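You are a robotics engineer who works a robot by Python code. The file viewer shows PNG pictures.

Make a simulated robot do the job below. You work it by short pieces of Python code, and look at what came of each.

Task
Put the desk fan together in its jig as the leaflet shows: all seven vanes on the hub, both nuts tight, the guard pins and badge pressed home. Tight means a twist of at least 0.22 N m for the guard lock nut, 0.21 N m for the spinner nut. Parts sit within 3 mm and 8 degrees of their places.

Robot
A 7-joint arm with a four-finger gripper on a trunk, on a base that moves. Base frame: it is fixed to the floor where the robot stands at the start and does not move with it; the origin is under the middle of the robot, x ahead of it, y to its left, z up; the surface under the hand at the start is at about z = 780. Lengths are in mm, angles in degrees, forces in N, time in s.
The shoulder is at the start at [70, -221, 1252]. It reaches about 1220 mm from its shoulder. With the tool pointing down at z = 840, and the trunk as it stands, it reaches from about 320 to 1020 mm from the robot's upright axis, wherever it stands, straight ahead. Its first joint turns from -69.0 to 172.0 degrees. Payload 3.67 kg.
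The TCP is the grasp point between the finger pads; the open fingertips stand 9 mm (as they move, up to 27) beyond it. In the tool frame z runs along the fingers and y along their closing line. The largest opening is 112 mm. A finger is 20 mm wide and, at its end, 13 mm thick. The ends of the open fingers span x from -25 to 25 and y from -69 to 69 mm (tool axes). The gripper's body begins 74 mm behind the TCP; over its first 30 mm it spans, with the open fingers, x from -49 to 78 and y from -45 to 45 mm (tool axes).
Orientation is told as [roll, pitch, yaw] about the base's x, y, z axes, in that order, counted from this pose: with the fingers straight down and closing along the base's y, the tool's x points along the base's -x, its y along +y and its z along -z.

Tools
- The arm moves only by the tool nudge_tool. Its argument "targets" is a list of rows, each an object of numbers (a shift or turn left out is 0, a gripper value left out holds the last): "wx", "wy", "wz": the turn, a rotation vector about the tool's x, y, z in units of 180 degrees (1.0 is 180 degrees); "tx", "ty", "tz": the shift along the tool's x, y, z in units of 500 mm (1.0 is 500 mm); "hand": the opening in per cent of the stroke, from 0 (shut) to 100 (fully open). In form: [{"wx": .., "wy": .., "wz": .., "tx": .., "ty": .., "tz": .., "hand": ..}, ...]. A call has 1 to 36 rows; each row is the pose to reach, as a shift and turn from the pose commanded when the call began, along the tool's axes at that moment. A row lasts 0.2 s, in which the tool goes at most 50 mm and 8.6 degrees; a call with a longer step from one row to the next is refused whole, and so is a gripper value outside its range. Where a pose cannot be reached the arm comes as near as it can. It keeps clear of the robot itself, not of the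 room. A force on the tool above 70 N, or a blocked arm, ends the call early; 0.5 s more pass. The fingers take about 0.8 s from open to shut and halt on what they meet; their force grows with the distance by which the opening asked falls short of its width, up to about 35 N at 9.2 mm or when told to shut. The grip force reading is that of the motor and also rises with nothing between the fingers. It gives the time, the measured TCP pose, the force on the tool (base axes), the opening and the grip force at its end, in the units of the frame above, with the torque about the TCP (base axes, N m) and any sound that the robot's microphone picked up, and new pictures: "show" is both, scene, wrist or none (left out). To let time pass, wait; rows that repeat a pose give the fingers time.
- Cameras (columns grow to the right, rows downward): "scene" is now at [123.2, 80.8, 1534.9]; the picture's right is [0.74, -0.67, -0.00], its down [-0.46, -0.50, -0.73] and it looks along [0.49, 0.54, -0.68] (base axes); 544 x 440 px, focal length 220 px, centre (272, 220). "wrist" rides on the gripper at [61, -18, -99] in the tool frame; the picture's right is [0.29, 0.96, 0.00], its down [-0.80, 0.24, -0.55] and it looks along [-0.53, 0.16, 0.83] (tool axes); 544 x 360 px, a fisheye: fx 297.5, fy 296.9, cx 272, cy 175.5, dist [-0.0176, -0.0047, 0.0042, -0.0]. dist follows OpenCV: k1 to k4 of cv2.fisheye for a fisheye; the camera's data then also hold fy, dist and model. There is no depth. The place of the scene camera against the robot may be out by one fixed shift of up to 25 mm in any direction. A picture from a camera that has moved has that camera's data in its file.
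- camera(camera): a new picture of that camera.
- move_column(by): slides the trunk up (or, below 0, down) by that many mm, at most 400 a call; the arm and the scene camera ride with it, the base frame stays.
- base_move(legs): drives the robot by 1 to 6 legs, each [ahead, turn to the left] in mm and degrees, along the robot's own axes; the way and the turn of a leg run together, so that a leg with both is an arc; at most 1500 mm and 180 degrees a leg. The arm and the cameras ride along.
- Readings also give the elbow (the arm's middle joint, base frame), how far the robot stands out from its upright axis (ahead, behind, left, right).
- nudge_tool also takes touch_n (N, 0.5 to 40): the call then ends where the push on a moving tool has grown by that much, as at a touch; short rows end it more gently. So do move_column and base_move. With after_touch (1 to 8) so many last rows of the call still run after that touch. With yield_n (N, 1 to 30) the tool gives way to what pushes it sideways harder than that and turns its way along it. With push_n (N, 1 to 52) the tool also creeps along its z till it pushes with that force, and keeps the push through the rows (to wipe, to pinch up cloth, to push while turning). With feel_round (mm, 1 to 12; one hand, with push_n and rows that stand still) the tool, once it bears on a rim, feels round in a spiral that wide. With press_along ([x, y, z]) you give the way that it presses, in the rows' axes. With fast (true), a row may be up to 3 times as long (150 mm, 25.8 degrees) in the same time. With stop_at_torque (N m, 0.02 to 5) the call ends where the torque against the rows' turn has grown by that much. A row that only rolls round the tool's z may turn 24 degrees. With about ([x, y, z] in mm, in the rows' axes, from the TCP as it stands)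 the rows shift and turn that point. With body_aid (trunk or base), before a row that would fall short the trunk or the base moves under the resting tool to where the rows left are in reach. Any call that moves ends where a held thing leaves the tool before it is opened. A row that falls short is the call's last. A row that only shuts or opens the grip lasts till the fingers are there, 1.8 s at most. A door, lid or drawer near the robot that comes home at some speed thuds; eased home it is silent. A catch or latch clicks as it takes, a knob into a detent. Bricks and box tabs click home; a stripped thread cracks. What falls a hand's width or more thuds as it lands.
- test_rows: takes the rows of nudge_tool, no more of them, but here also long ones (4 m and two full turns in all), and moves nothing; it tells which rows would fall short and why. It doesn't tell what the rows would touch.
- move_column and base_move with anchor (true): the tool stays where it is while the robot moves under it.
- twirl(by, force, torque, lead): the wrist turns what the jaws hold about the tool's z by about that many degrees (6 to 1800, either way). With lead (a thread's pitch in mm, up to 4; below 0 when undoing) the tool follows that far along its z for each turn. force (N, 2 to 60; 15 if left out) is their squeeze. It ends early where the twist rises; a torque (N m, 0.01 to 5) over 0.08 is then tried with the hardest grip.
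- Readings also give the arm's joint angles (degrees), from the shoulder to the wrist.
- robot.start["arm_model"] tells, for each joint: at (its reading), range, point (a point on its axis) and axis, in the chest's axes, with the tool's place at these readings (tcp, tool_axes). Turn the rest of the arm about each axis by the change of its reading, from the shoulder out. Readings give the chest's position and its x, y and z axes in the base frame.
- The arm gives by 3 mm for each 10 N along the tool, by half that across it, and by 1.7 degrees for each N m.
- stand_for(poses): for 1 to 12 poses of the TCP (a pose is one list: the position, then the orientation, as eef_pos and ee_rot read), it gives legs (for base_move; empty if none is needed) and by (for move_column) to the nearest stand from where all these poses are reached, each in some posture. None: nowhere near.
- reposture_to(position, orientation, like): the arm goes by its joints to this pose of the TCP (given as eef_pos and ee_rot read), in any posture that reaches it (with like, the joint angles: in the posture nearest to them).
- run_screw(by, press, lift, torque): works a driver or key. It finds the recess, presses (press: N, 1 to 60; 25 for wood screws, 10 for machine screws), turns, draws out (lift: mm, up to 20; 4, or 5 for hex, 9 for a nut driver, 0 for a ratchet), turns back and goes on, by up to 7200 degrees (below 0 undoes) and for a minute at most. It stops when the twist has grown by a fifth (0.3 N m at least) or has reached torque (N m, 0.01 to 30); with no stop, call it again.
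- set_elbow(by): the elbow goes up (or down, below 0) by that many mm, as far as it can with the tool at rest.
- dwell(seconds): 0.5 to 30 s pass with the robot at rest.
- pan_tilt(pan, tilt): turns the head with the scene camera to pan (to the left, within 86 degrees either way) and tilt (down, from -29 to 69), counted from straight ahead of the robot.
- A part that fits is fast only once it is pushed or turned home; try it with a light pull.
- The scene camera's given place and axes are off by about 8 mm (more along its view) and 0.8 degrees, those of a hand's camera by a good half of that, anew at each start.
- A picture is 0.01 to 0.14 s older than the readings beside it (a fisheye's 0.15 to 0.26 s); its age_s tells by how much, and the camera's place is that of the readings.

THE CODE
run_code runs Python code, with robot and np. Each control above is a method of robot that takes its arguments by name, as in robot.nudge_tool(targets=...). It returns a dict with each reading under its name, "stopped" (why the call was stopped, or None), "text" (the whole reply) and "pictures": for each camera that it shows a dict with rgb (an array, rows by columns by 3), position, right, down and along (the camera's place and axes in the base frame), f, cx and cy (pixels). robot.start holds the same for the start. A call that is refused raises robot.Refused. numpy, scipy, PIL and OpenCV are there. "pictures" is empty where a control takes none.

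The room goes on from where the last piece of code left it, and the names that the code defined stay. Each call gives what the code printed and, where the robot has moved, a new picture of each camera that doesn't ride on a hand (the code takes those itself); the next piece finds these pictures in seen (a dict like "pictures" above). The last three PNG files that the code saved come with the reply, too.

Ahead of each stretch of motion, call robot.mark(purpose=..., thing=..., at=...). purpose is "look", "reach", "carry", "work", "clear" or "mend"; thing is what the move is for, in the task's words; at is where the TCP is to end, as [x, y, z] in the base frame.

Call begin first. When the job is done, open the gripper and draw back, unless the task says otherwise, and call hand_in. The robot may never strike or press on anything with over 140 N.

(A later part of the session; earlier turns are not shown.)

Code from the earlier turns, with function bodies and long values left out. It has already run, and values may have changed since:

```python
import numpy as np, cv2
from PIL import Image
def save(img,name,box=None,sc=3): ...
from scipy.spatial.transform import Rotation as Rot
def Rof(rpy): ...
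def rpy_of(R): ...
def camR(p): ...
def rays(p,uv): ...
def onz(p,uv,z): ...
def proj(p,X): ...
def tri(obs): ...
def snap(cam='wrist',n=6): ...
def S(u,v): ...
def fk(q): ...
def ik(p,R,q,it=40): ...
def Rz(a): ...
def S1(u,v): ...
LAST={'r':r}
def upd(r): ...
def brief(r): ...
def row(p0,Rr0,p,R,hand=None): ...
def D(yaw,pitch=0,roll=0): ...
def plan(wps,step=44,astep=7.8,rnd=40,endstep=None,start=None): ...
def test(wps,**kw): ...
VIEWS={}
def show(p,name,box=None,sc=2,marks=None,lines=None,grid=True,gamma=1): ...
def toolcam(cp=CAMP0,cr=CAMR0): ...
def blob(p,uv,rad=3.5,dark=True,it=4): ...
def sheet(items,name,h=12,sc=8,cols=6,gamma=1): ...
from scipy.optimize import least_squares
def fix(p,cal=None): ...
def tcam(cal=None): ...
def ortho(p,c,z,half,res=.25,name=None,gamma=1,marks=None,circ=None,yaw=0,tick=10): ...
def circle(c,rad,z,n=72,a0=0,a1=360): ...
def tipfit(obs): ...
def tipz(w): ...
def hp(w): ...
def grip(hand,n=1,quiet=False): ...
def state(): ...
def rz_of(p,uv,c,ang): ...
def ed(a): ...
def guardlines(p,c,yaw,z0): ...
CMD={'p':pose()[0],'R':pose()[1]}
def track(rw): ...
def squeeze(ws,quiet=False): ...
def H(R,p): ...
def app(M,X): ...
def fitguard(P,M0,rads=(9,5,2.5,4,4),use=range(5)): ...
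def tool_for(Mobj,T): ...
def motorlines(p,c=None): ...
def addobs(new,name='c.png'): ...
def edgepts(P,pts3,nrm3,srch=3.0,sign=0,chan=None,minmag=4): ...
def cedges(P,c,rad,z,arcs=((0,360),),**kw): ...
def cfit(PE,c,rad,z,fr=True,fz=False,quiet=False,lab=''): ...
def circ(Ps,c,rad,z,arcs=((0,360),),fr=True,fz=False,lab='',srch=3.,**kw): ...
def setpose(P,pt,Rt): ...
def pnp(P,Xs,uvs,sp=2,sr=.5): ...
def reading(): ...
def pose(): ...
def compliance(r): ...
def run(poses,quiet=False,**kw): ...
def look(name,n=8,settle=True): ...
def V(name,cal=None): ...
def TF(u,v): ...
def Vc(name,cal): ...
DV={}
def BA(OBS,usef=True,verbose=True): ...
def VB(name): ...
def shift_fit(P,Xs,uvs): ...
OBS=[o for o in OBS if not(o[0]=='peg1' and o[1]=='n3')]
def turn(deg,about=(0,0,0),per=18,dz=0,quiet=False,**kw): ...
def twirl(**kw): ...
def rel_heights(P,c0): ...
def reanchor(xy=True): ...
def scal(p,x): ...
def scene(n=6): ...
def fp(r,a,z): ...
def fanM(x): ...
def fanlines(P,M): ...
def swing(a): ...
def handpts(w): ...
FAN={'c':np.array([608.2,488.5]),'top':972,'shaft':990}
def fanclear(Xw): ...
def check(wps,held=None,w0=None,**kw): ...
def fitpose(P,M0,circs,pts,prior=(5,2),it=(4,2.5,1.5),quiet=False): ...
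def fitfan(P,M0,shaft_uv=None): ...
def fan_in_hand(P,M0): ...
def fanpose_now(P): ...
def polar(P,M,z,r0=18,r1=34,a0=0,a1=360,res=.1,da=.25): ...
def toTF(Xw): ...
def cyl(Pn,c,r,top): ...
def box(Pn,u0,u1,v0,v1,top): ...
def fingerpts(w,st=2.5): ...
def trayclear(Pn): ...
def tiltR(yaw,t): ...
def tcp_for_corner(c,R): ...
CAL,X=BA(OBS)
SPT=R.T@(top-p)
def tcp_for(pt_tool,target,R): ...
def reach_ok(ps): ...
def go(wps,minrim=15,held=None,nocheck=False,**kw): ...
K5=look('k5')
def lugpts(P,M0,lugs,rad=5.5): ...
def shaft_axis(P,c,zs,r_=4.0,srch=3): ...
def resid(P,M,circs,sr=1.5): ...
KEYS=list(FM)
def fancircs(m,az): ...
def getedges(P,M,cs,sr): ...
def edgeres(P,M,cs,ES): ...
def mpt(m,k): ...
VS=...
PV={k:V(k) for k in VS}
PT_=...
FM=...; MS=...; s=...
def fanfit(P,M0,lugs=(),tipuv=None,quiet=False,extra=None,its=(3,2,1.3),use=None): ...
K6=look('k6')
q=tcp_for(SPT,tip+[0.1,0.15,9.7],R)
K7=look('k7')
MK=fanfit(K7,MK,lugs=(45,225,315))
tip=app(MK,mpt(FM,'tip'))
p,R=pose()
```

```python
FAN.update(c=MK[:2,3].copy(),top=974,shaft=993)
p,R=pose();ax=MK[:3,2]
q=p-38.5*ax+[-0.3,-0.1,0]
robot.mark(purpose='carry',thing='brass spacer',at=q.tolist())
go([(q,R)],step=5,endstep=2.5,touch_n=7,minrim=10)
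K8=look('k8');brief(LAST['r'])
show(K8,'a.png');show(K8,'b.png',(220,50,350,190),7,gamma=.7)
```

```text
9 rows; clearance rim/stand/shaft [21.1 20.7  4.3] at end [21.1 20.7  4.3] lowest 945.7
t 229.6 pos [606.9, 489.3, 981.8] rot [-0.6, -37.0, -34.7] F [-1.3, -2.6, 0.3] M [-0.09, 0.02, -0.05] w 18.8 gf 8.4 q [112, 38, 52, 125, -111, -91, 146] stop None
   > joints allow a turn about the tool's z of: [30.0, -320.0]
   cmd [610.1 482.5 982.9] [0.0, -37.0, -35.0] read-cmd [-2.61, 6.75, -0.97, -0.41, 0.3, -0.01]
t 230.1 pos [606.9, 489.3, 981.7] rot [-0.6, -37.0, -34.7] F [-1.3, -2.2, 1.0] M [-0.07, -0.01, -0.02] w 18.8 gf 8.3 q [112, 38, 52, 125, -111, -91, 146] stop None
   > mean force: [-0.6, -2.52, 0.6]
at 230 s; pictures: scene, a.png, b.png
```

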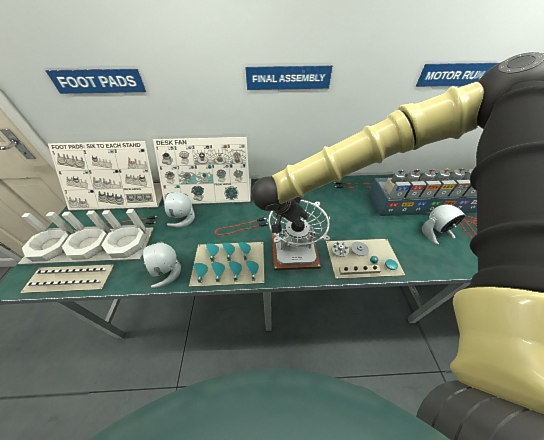

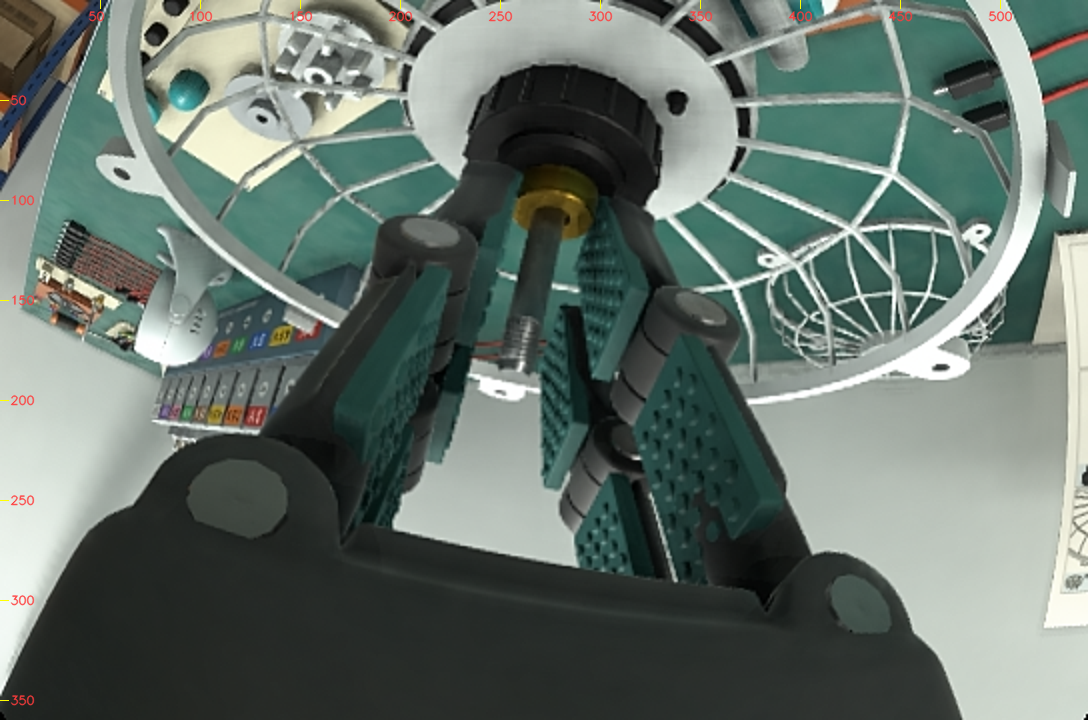

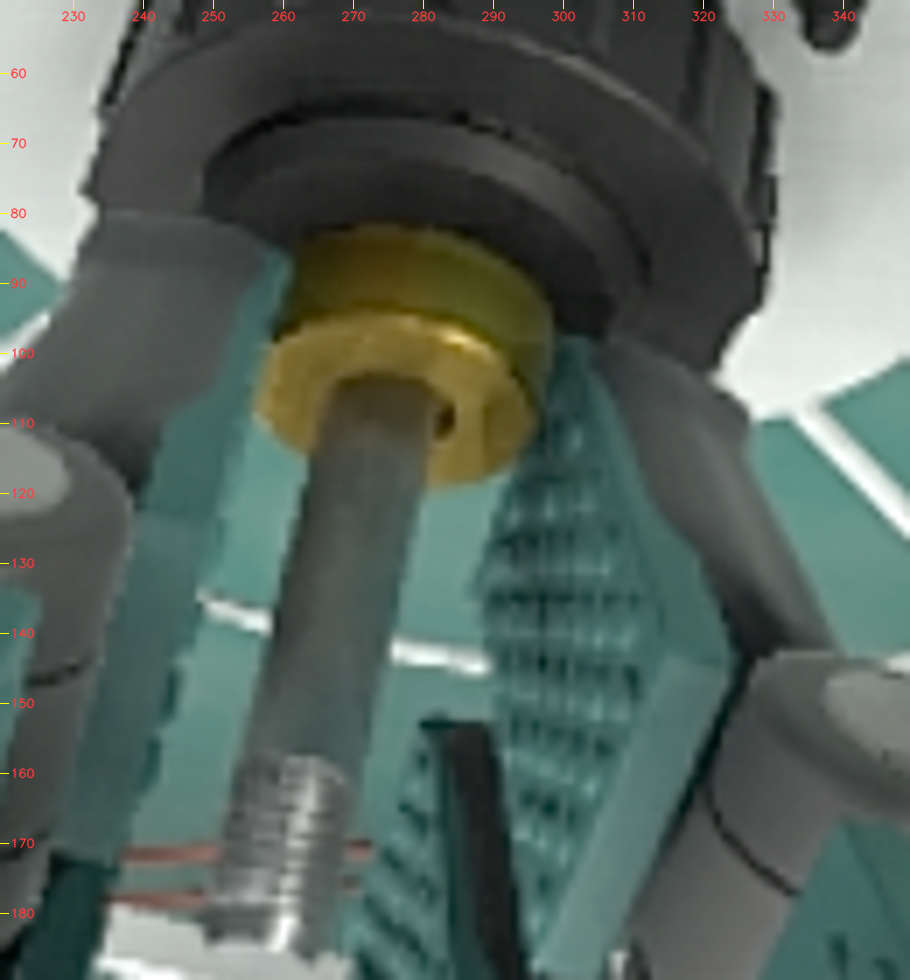

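```python
robot.mark(purpose='clear',thing='brass spacer',at=pose()[0].tolist())
squeeze([24,32])
K9=look('k9');show(K9,'c.png',(220,50,350,190),6,gamma=.7)
# leaflet plane
L2=fix(VIEWS['l2']);L1=fix(VIEWS['l1'])
def flipuv(u,v): return (543-(u/2-.25),359-(v/2-.25))
lp=[tri([(L1,flipuv(*a)),(L2,flipuv(*b))]) for a,b in [((690,452),(341,391)),((670,632),(337,580)),((527,436),(183,371)),((712,275),(364,211))]]
print([(x,e) for x,e in lp])
Pp=np.array([x for x,e in lp]);c=Pp.mean(0);nrm=np.linalg.svd(Pp-c)[2][2];nrm*=np.sign(nrm[2]);ex=np.cross([0,0,1],nrm);ex/=np.linalg.norm(ex);ey=np.cross(nrm,ex);print(nrm,ex,ey)
def leaf(P,x0,x1,y0,y1,res=.2):
    A,B=np.meshgrid(np.arange(x0,x1,res),np.arange(y1,y0,-res));Xw=c+A[...,None]*ex+B[...,None]*ey
    uv=proj(P,Xw.reshape(-1,3)).reshape(A.shape+(2,)).astype(np.float32);return cv2.remap(P['rgb'],uv[...,0],uv[...,1],cv2.INTER_CUBIC)
Image.fromarray(leaf(L2,0,200,-190,110,.25)).save('a.png')
Image.fromarray(np.hstack([leaf(L1,40,170,-190,-70,.22),leaf(fix(VIEWS['w0']),40,170,-190,-70,.22)])).save('b.png')
```

```text
t 231.1 pos [608.1, 488.7, 981.6] rot [-0.1, -36.8, -35.0] F [-0.2, -0.3, 0.0] M [-0.01, 0.0, -0.03] w 32.3 gf 0.1 q [112, 38, 52, 125, -111, -91, 146] stop None
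   > mean force: [-0.15, -0.92, 0.01]
   > joints allow a turn about the tool's z of: [30.0, -320.0]
[(array([890.8, 934.2, 942. ]), [array([ 0.2, -3. ]), array([-0.2,  3.3])]), (array([847.4, 919.9, 867.5]), [array([-0. , -0.9]), array([-0.1,  1. ])]), (array([ 868.3, 1008.1,  944.2]), [array([ 0.2, -2.8]), array([-0.2,  2.7])]), (array([ 927.2,  942.7, 1014. ]), [array([ 0.6, -6.3]), array([-0.3,  6.8])])]
[-0.8 -0.2  0.5] [ 0.3 -1.   0. ] [0.5 0.1 0.9]
at 232 s; pictures: scene, c.png, a.png, b.png
```

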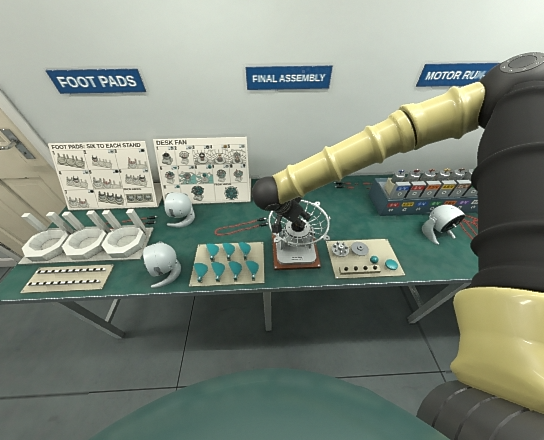

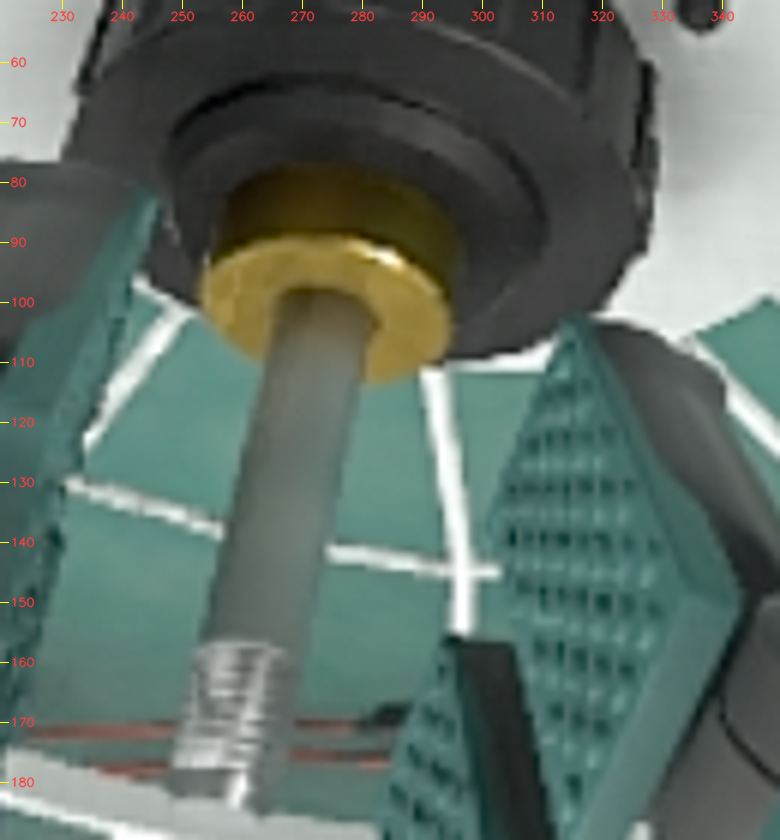

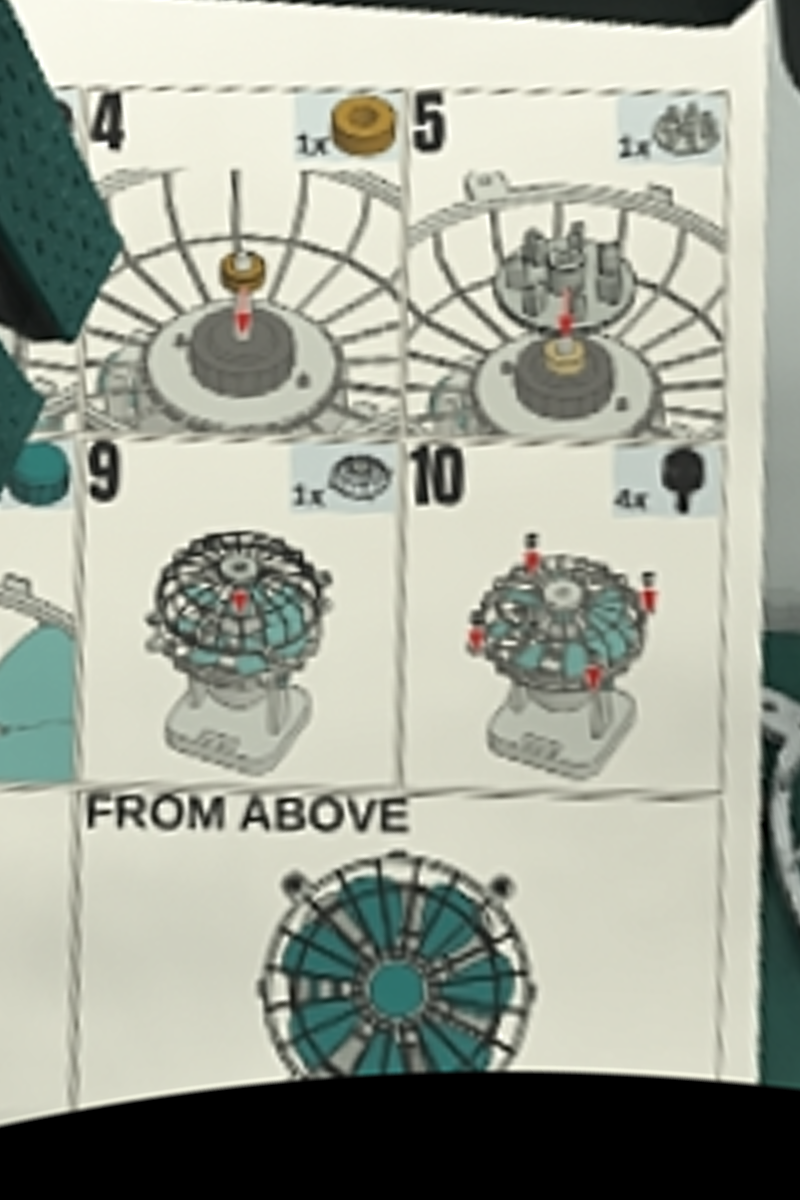

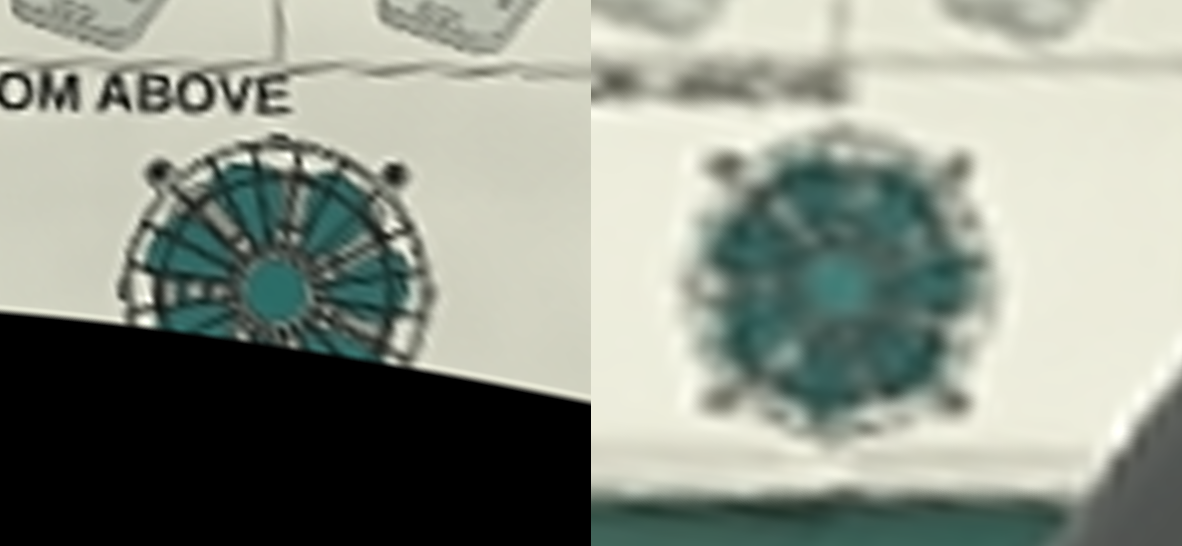

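```python
W1=VB('w1');J1=VB('j1');N6=V('n6');N3=VB('n3');F1=V('f1')
vc=(492,707)
ortho(W1,vc,800,140,.27,'a.png',yaw=15,tick=20)
show(N6,'b.png',(410,0,544,160),7,gamma=.9)
show(N3,'c.png',(10,80,150,230),7,gamma=.9)
```

```text
at 232 s; pictures: a.png, b.png, c.png
```

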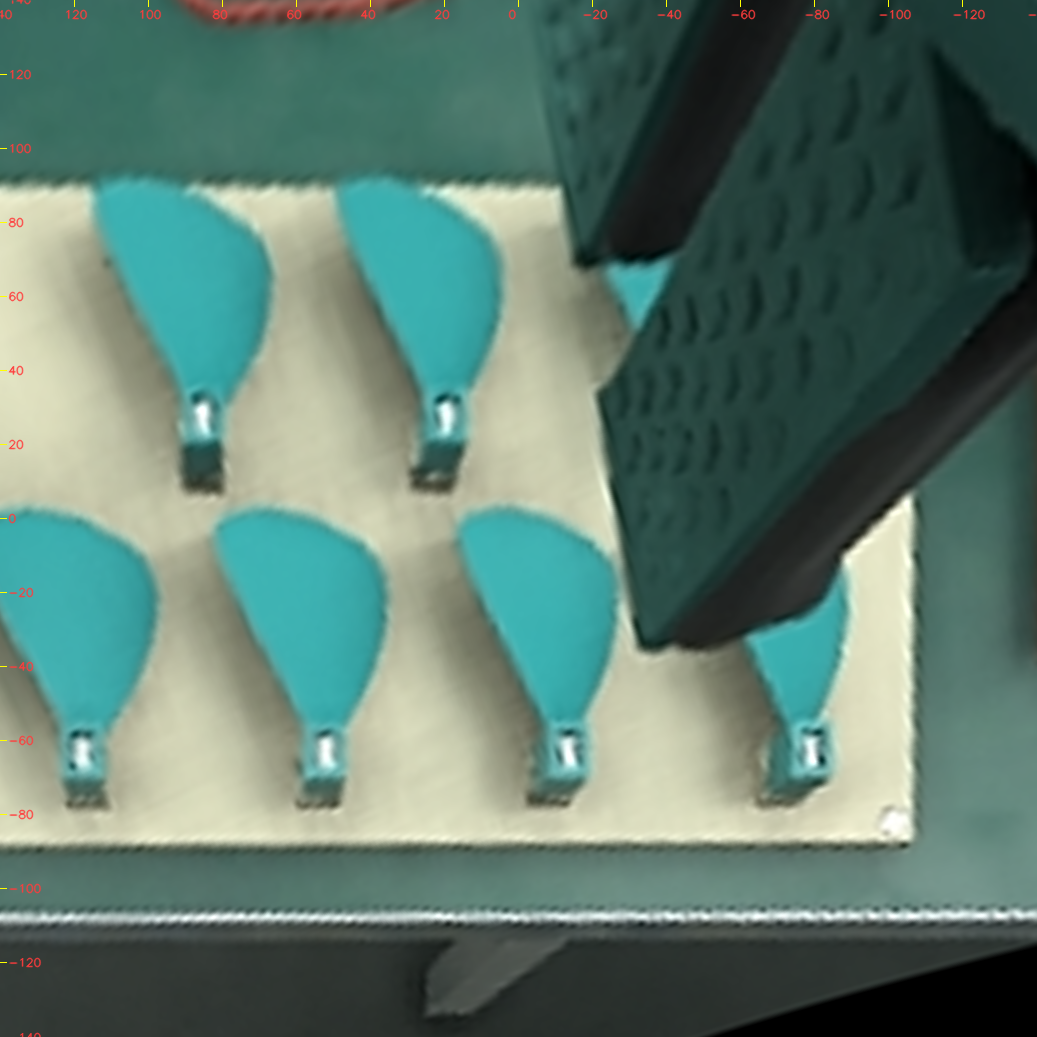

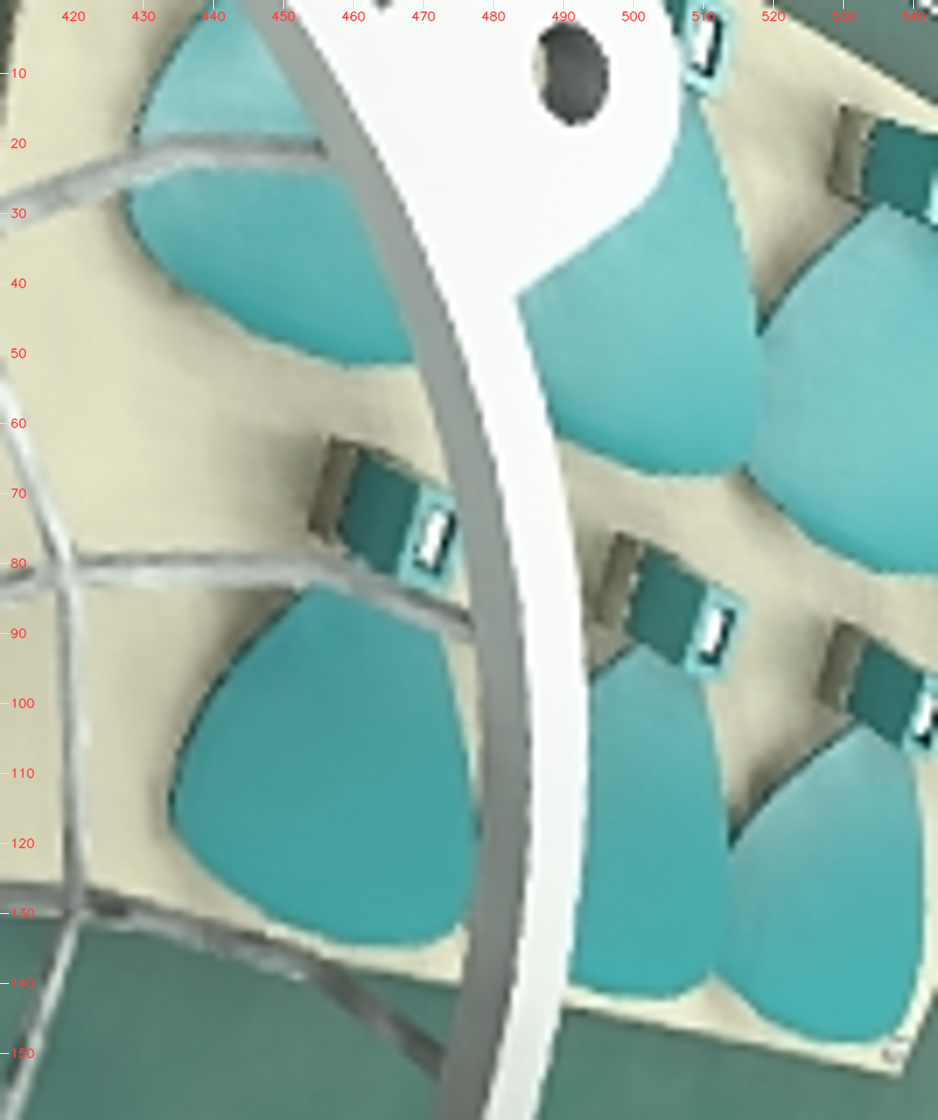

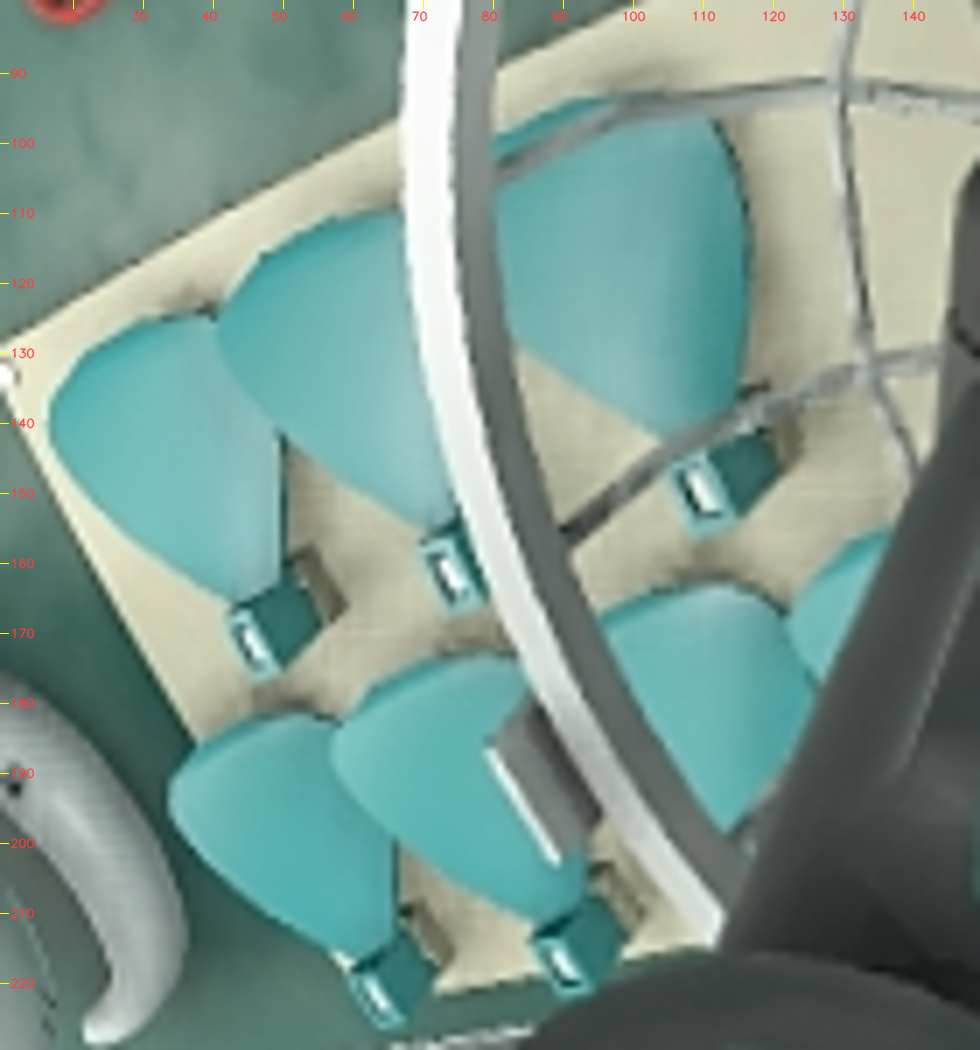

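```python
CMD['p']=CMD['p']+[-2,6.2,-1.6]
AXIS=np.array([609.0,487.8,0]);FAN.update(c=AXIS[:2].copy(),top=972,shaft=991)
def fanclear(Xw):
    d=Xw[:,:2]-FAN['c'];rr=np.linalg.norm(d,axis=1);z=Xw[:,2]
    dzr=np.maximum(0,np.maximum(z-FAN['top'],925-z))
    ring=np.hypot(np.maximum(0,np.maximum(rr-111,95-rr)),dzr)
    for k in range(4):
        ring=np.minimum(ring,np.hypot(np.maximum(0,np.linalg.norm(d-114*ed(60+90*k)[:2],axis=1)-11),np.maximum(0,np.maximum(z-FAN.get('lugtop',963),953-z))))
    if FAN.get('dome'): ring=np.minimum(ring,np.hypot(np.maximum(0,rr-105),np.maximum(0,z-FAN['dome'])))
    body=np.hypot(np.maximum(0,rr-100),np.maximum(0,z-925))
    sh=np.hypot(np.maximum(0,rr-5),np.maximum(0,z-FAN['shaft']))
    return ring.min(),body.min(),sh.min()
HUB=np.array([641.1,310.4,0])
p,R=pose()
wps=[(p+[0,0,70],R,hp(32)),((615,440,1068),tiltR(10,22),hp(45)),((640,320,1055),tiltR(75,5),hp(80)),(HUB+[3,-10,1000],D(105),hp(80)),(HUB+[1,-4,880],D(105),hp(80))]
robot.mark(purpose='reach',thing='hub',at=(HUB+[1,-4,880]).tolist())
go(wps,rnd=22,astep=8.3,endstep=8)
H1=look('h1')
show(H1,'a.png',marks=[proj(H1,X[k]) for k in('hub','disc','tFL','jFR','jBR')]);show(H1,'b.png',(200,40,340,170),8,gamma=1.2)
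```

```text
25 rows; clearance rim/stand/shaft [23.9 25.7 10.9] at end [ 23.9  45.4 129.9] lowest 860.2
t 237.0 pos [640.4, 306.6, 879.3] rot [0.1, 0.1, 104.9] F [1.1, -1.0, 0.0] M [-0.01, -0.01, -0.02] w 80.0 gf 0.1 q [113, 69, 44, 118, -94, -65, -34] stop None
   > joints allow a turn about the tool's z of: [200.0, -130.0]
   cmd [642.1 306.4 880. ] [0.0, 0.0, 105.0] read-cmd [-1.18, 0.69, -0.98, -0.13, 0.1, -0.04]
at 237 s; pictures: scene, a.png, b.png
```

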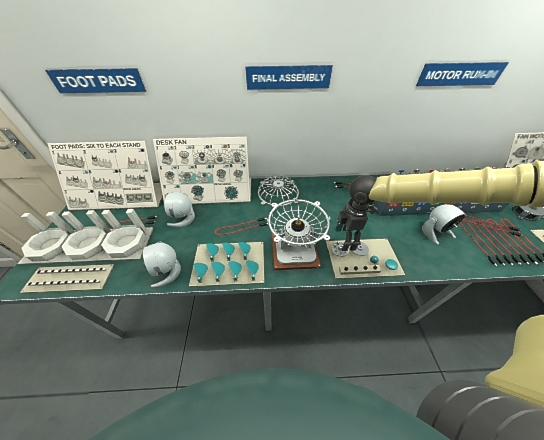

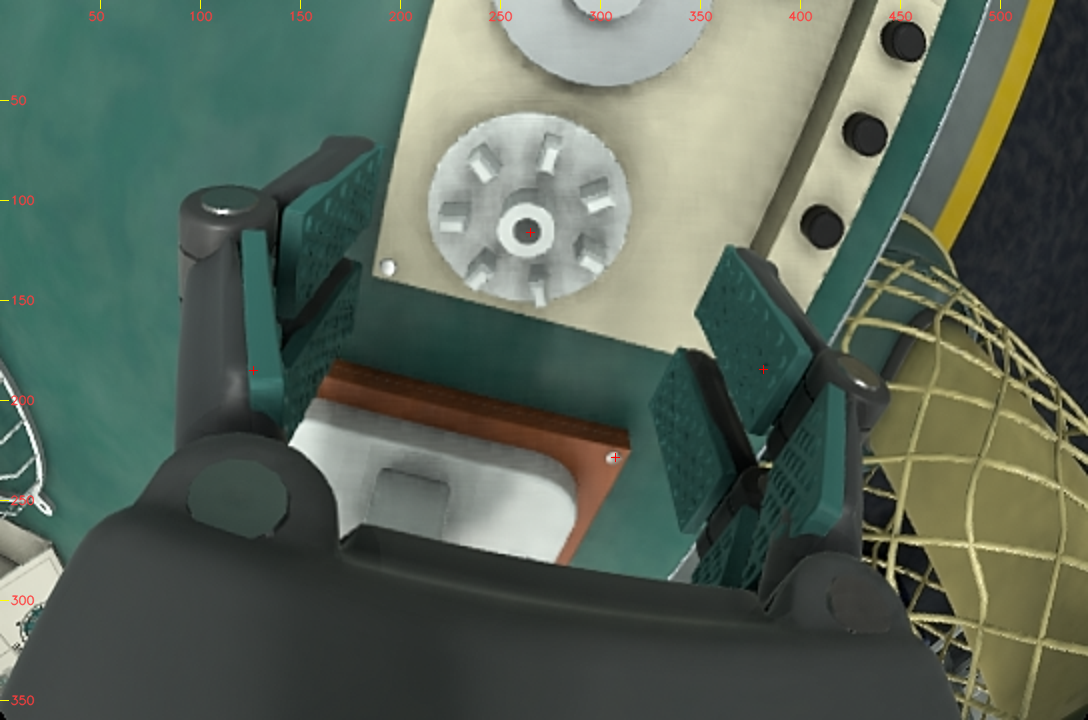

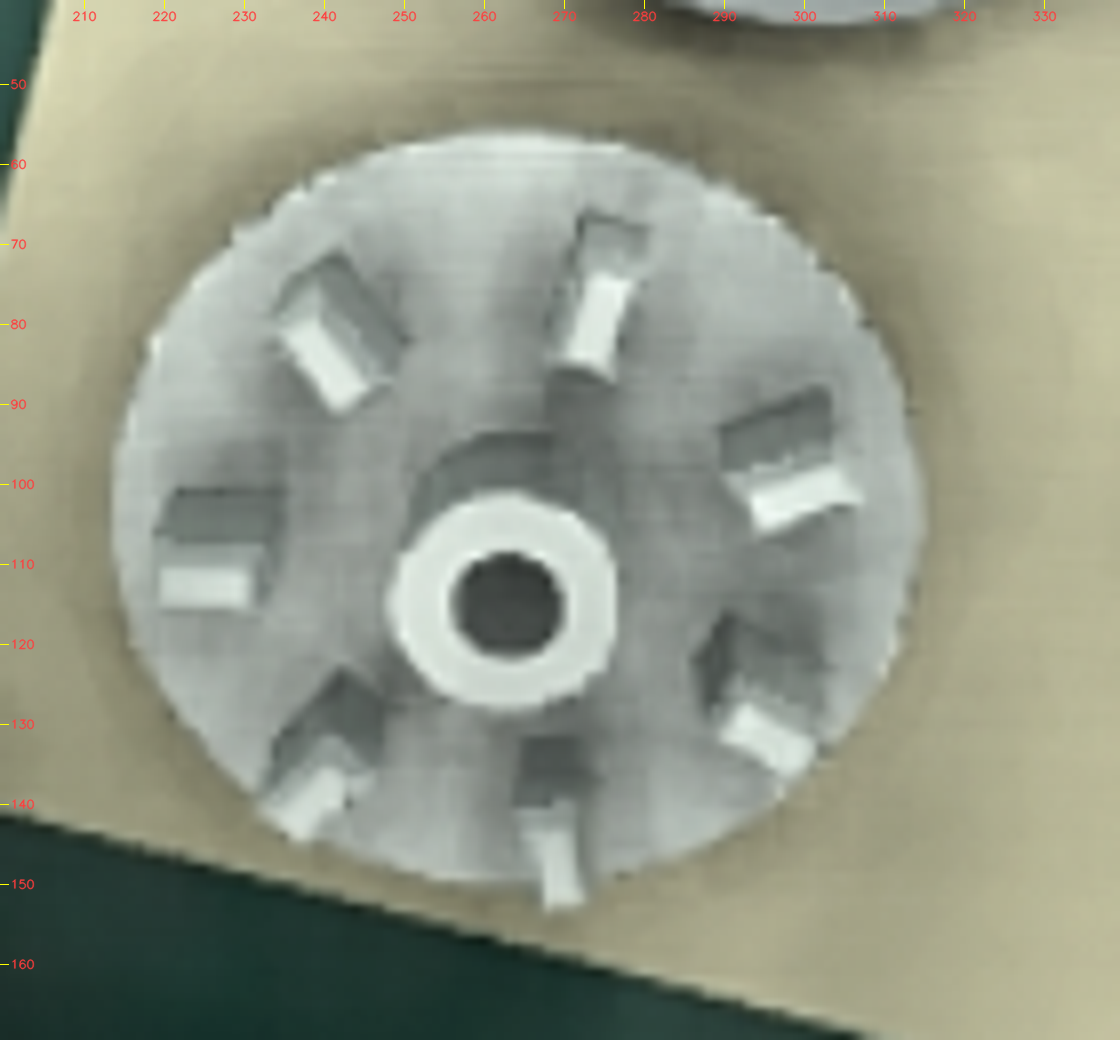

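```python
VIEWS['h1']['cmd']=pose()
addobs([('hub','h1',263,115.2,9,1),('jFR','h1',306.5,228.7,0,0),('tBL','h1',194,133.5,0,0),('tBL','k4',318.7,52.6,0,0),('hub','k4',291.7,30,6,1),('jFR','k4',425,8.3,0,0),('jFL','k4',532.5,83,0,0),('jBR','k4',348,101.3,0,0),('tBL','f1',138.5,44.3,0,0),('hub','f1',109.5,12,4,1),('disc','f1',66.7,8.3,4,1)])
VIEWS['k4'].pop('cmd',None)
CAL,X=BA(OBS,verbose=False);print(X['hub'],X['disc'],DV['h1'],DV['k4'])
H1b=VB('h1');K1=VB('k1');K4=VB('k4');HUB=X['hub']*[1,1,0]
a=circ(H1b,HUB,33.5,795,sign=-1,chan=(-3,0,3),lab='plate h1',minmag=2)
for z in(794,796,798): a=circ(H1b,HUB,33.5,z,sign=-1,chan=(-3,0,3),lab='plate h1',minmag=2)
a=circ(H1b,HUB,9,814,sign=-1,lab='boss top');a=circ(H1b,HUB,4.4,814,sign=1,lab='bore')
show(K1,'a.png',(225,65,325,165),10,lines=[proj(K1,circle(HUB,33.5,z)) for z in(792,795)])
tops=np.array([(274.3,80.3),(240.3,84.8),(225,112.8),(238,140),(269.3,147.3),(295.3,132),(299.3,101.7)])
for z in(811,812,813,814):
    Tp=onz(H1b,tops,z);c=Tp.mean(0);print(z,c,np.linalg.norm(Tp-c,axis=1),(np.degrees(np.arctan2(*(Tp-c)[:,1::-1].T))-15)%(360/7))
```

```text
cal [1.54, 2.58, -5.11, 0.23, 0.22, -0.19] sd [0.4, 0.28, 0.67, 0.08, 0.1, 0.07] g [24.9  5.2 56.6  8.9] rms 0.18 0.16
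[641.4 310.3 814. ] [662.2 233.5 804. ] [-0.7 -0.  -0.2 -0.   0.  -0. ] [-0.8  1.2 -1.4  0.   0.1 -0. ]
plate h1 c [641.24, 310.69] r 34.48 z 795.00 n 91 med 0.08
plate h1 c [641.08, 311.01] r 34.66 z 794.00 n 91 med 0.08
plate h1 c [641.41, 310.37] r 34.30 z 796.00 n 91 med 0.08
plate h1 c [641.73, 309.73] r 33.93 z 798.00 n 91 med 0.08
boss top c [641.69, 310.23] r 8.87 z 814.00 n 91 med 0.07
bore c [641.53, 310.31] r 4.36 z 814.00 n 91 med 0.07
811 [641.2 311.1 811. ] [23.5 23.9 23.9 24.2 23.4 23.8 24. ] [12.4 12.4 12.9 12.2 13.5 12.6 12.7]
812 [641.4 310.7 812. ] [23.3 23.7 23.7 24.  23.3 23.6 23.9] [12.4 12.4 12.9 12.2 13.5 12.6 12.7]
813 [641.5 310.4 813. ] [23.2 23.6 23.6 23.9 23.2 23.5 23.7] [12.4 12.4 12.9 12.2 13.5 12.6 12.7]
814 [641.7 310.  814. ] [23.1 23.5 23.4 23.8 23.  23.3 23.6] [12.4 12.4 12.9 12.2 13.5 12.6 12.7]
at 237 s; pictures: c.png, a.png
```

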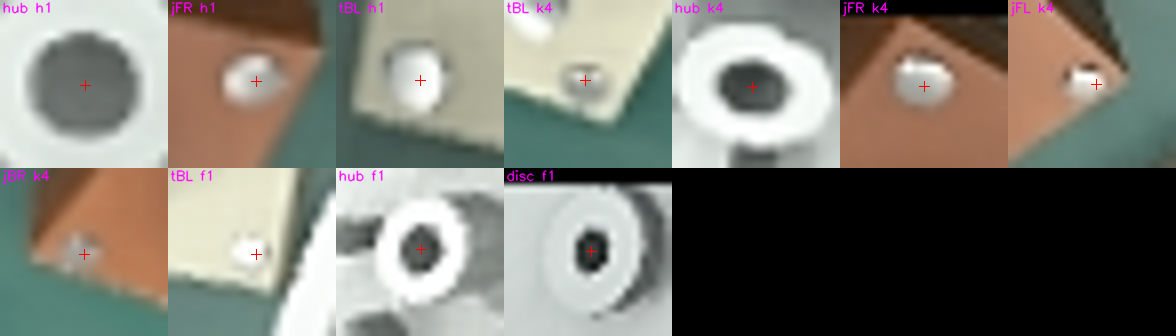

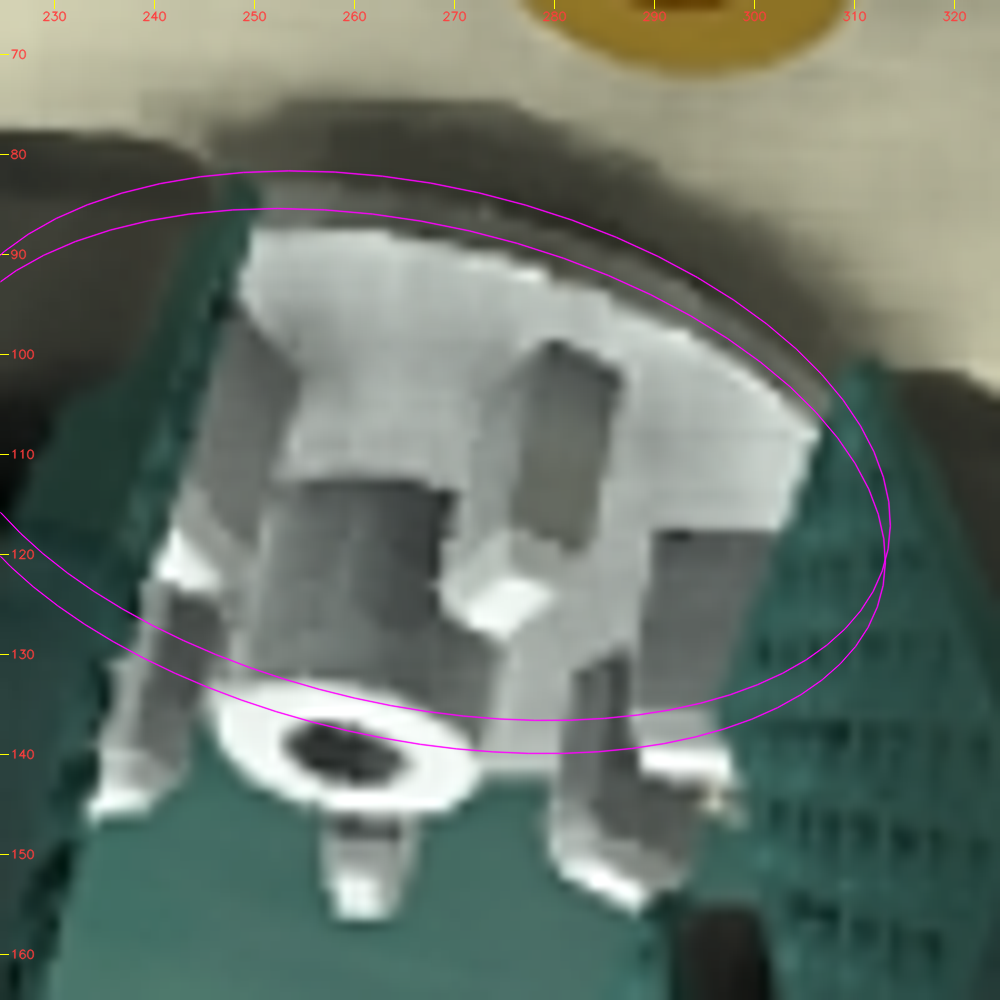

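```python
hc=np.array([642.2,310.3,0])
robot.mark(purpose='reach',thing='hub',at=(hc+[0,0,812]).tolist())
go([(hc+[0,0,855],D(105)),(hc+[0,0,812],D(105))],step=22,rnd=10,endstep=4)
H2=look('h2')
b=circ(H2,hc,8.87,814.2,sign=-1,lab='boss top',fr=False,srch=5);a=circ(H2,hc,34.05,797.2,sign=-1,chan=(-3,0,3),lab='plate',minmag=2,fr=False,fz=True,srch=5)
show(H2,'a.png')
```

```text
6 rows; clearance rim/stand/shaft [ 20.1  31.1 126.1] at end [ 20.1  31.1 126.1] lowest 792.2
t 239.1 pos [640.7, 309.9, 811.0] rot [0.0, 0.1, 104.9] F [-0.2, 0.0, 0.4] M [-0.01, -0.03, 0.0] w 80.0 gf 0.2 q [106, 66, 43, 115, -98, -58, -32] stop None
   > joints allow a turn about the tool's z of: [200.0, -140.0]
   cmd [642.2 310.3 812. ] [0.0, 0.0, 105.0] read-cmd [-0.71, -0.42, -0.23, -0.09, -0.0, -0.02]
boss top c [641.49, 310.49] r 8.87 z 814.20 n 91 med 0.10
plate c [641.65, 310.14] r 34.05 z 797.23 n 90 med 0.16
at 240 s; pictures: scene, a.png
```

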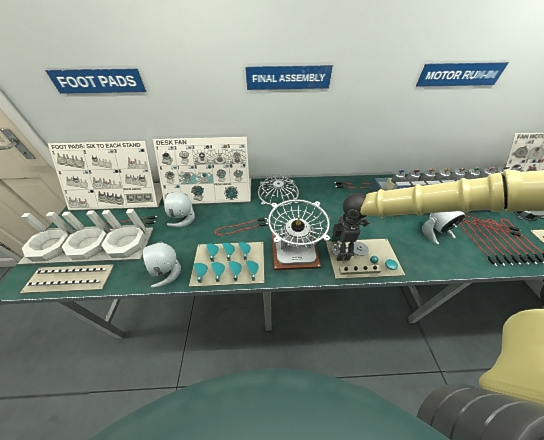

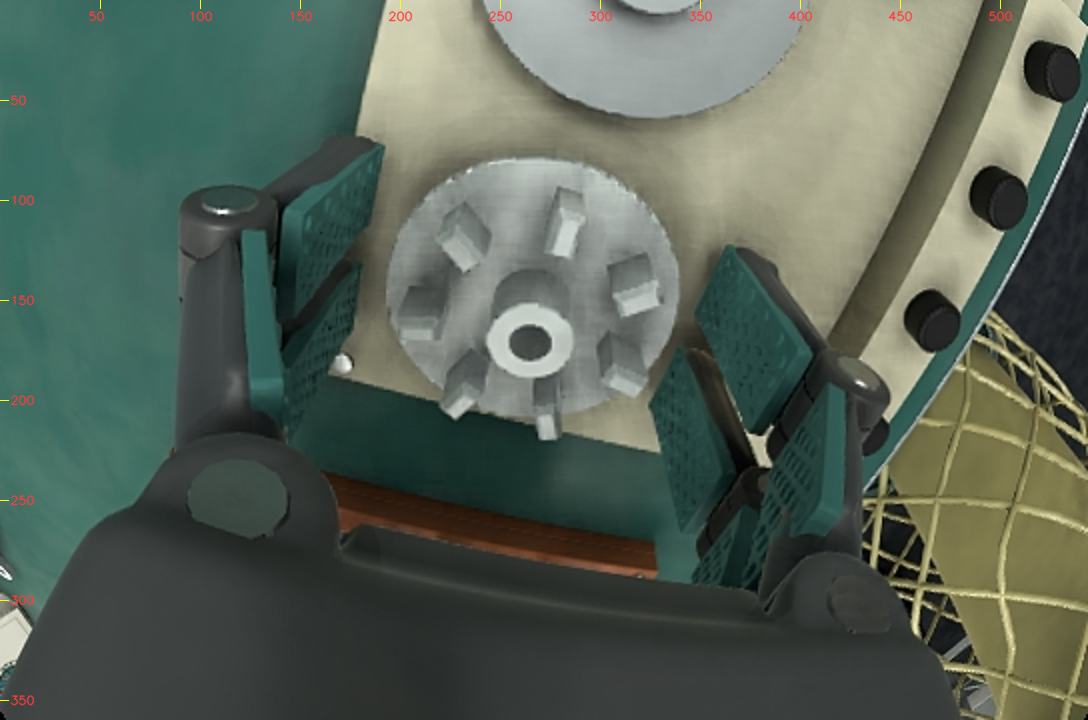

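```python
p,R=pose();q=p+[-0.5,0,0]
run([(q,R,hp(74)),(q,R,hp(69)),(q,R,hp(63)),(q,R,hp(63))])
robot.mark(purpose='carry',thing='hub',at=(q+[0,0,45]).tolist())
go([(q+[0,0,45],R)],step=12,endstep=10)
H3=look('h3');brief(LAST['r'])
p,R=pose();zt=p[2]+2.2
b=circ(H3,p,8.87,zt,sign=-1,lab='boss top',fr=False,srch=4);a=circ(H3,p,34.05,zt-17,sign=-1,chan=(-3,0,3),lab='plate',minmag=2,fr=False,fz=True,srch=4);print(p,zt)
show(H3,'a.png')
```

```text
t 240.9 pos [640.7, 309.4, 810.1] rot [0.0, 0.0, 104.9] F [0.0, 0.0, 1.7] M [-0.02, 0.02, -0.02] w 66.3 gf 9.3 q [106, 66, 43, 115, -98, -58, -32] stop None
   > mean force: [0.39, 0.3, 0.54]
   > joints allow a turn about the tool's z of: [200.0, -140.0]
   cmd [641.7 310.3 812. ] [0.0, 0.0, 105.0] read-cmd [-1.28, -0.17, -0.92, 0.01, 0.12, -0.04]
5 rows; clearance rim/stand/shaft [ 20.  31. 126.] at end [ 20.   31.6 126. ] lowest 790.9
t 242.4 pos [640.4, 308.4, 857.8] rot [0.0, 0.0, 104.9] F [0.6, 0.4, -0.9] M [0.03, 0.01, 0.03] w 66.3 gf 9.0 q [110, 68, 44, 117, -96, -63, -33] stop None
   > joints allow a turn about the tool's z of: [200.0, -140.0]
   cmd [641.7 310.3 857. ] [0.0, 0.0, 105.0] read-cmd [-0.4, -1.49, 0.88, -0.02, 0.08, 0.0]
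t 242.9 pos [640.4, 308.5, 857.7] rot [0.0, 0.0, 104.9] F [-1.0, 0.8, -0.1] M [0.01, 0.01, 0.0] w 66.3 gf 8.2 q [110, 68, 44, 117, -96, -63, -33] stop None
   > mean force: [-0.39, -0.45, -0.67]
boss top c [641.33, 311.11] r 8.87 z 859.20 n 91 med 0.10
plate c [641.54, 310.86] r 34.05 z 839.74 n 43 med 0.07
[641.7 310.3 857. ] 859.2
at 243 s; pictures: scene, a.png
```

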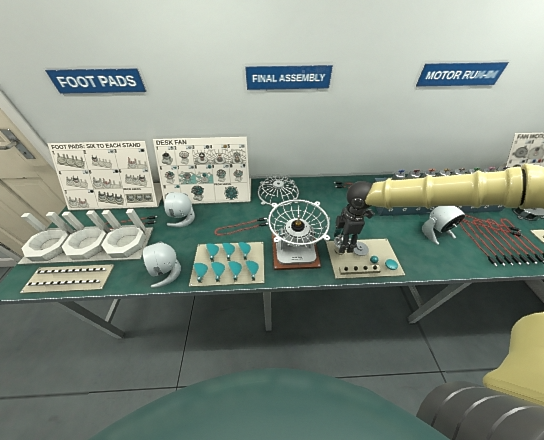

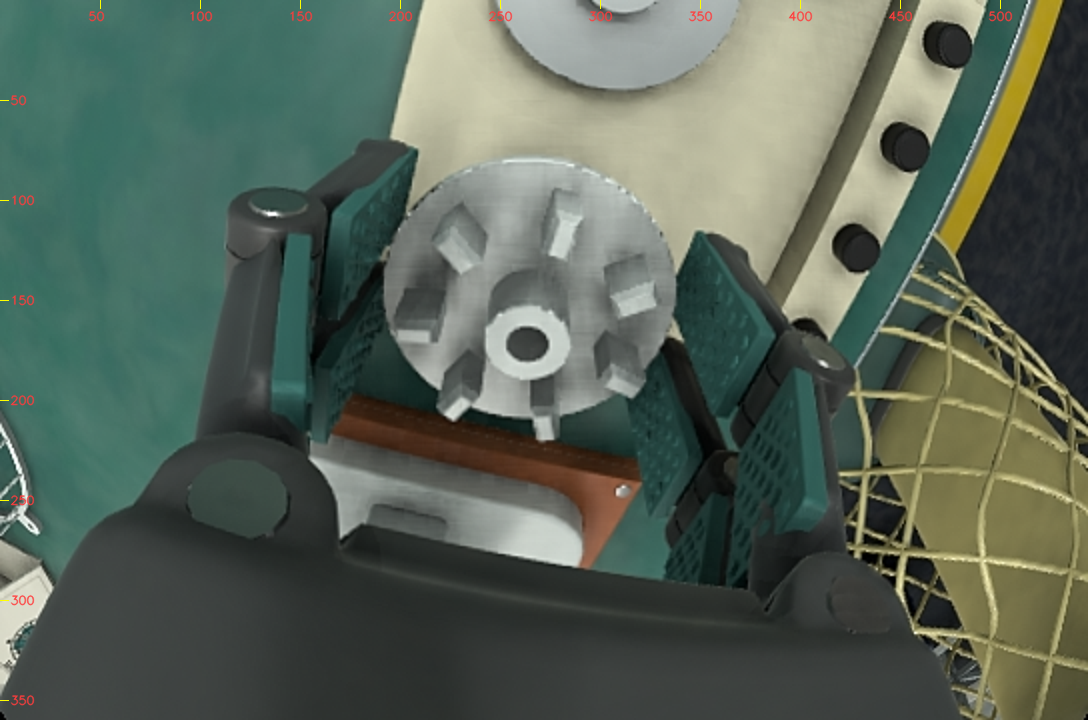

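```python
p,R=pose();HBT=R.T@np.array([-0.35,0.7,-18.3])   # bore's lower mouth in the tool frame
HELD=circle((0,0),34,18.3,12)
pe=tcp_for(HBT,AXIS+[0,0,997],R)
wps=[(p+[2,-8,130],R),(np.r_[p[:2]+[-4,25],1035],R),(pe+[3,-22,22],R),(pe,R)]
robot.mark(purpose='carry',thing='hub',at=pe.tolist())
go(wps,rnd=22,endstep=4,held=HELD)
H4=look('h4')
M0=H(Rz(15.05),AXIS+[0,0,921.2])
show(H4,'a.png',lines=fanlines(H4,M0))
```

```text
12 rows; clearance rim/stand/shaft [20.4 33.7 23.3] at end [46.3 67.6 28.3] lowest 840.6
t 245.5 pos [608.7, 489.2, 1016.5] rot [0.1, 0.0, 104.9] F [-0.9, -0.4, -0.4] M [0.01, -0.03, -0.01] w 66.3 gf 9.5 q [118, 51, 54, 119, -80, -70, -20] stop None
   > joints allow a turn about the tool's z of: [280.0, -150.0]
   cmd [ 609.4  487.1 1015.3] [0.0, 0.0, 105.0] read-cmd [-0.79, 1.93, 0.59, -0.05, 0.18, -0.01]
at 246 s; pictures: scene, a.png
```

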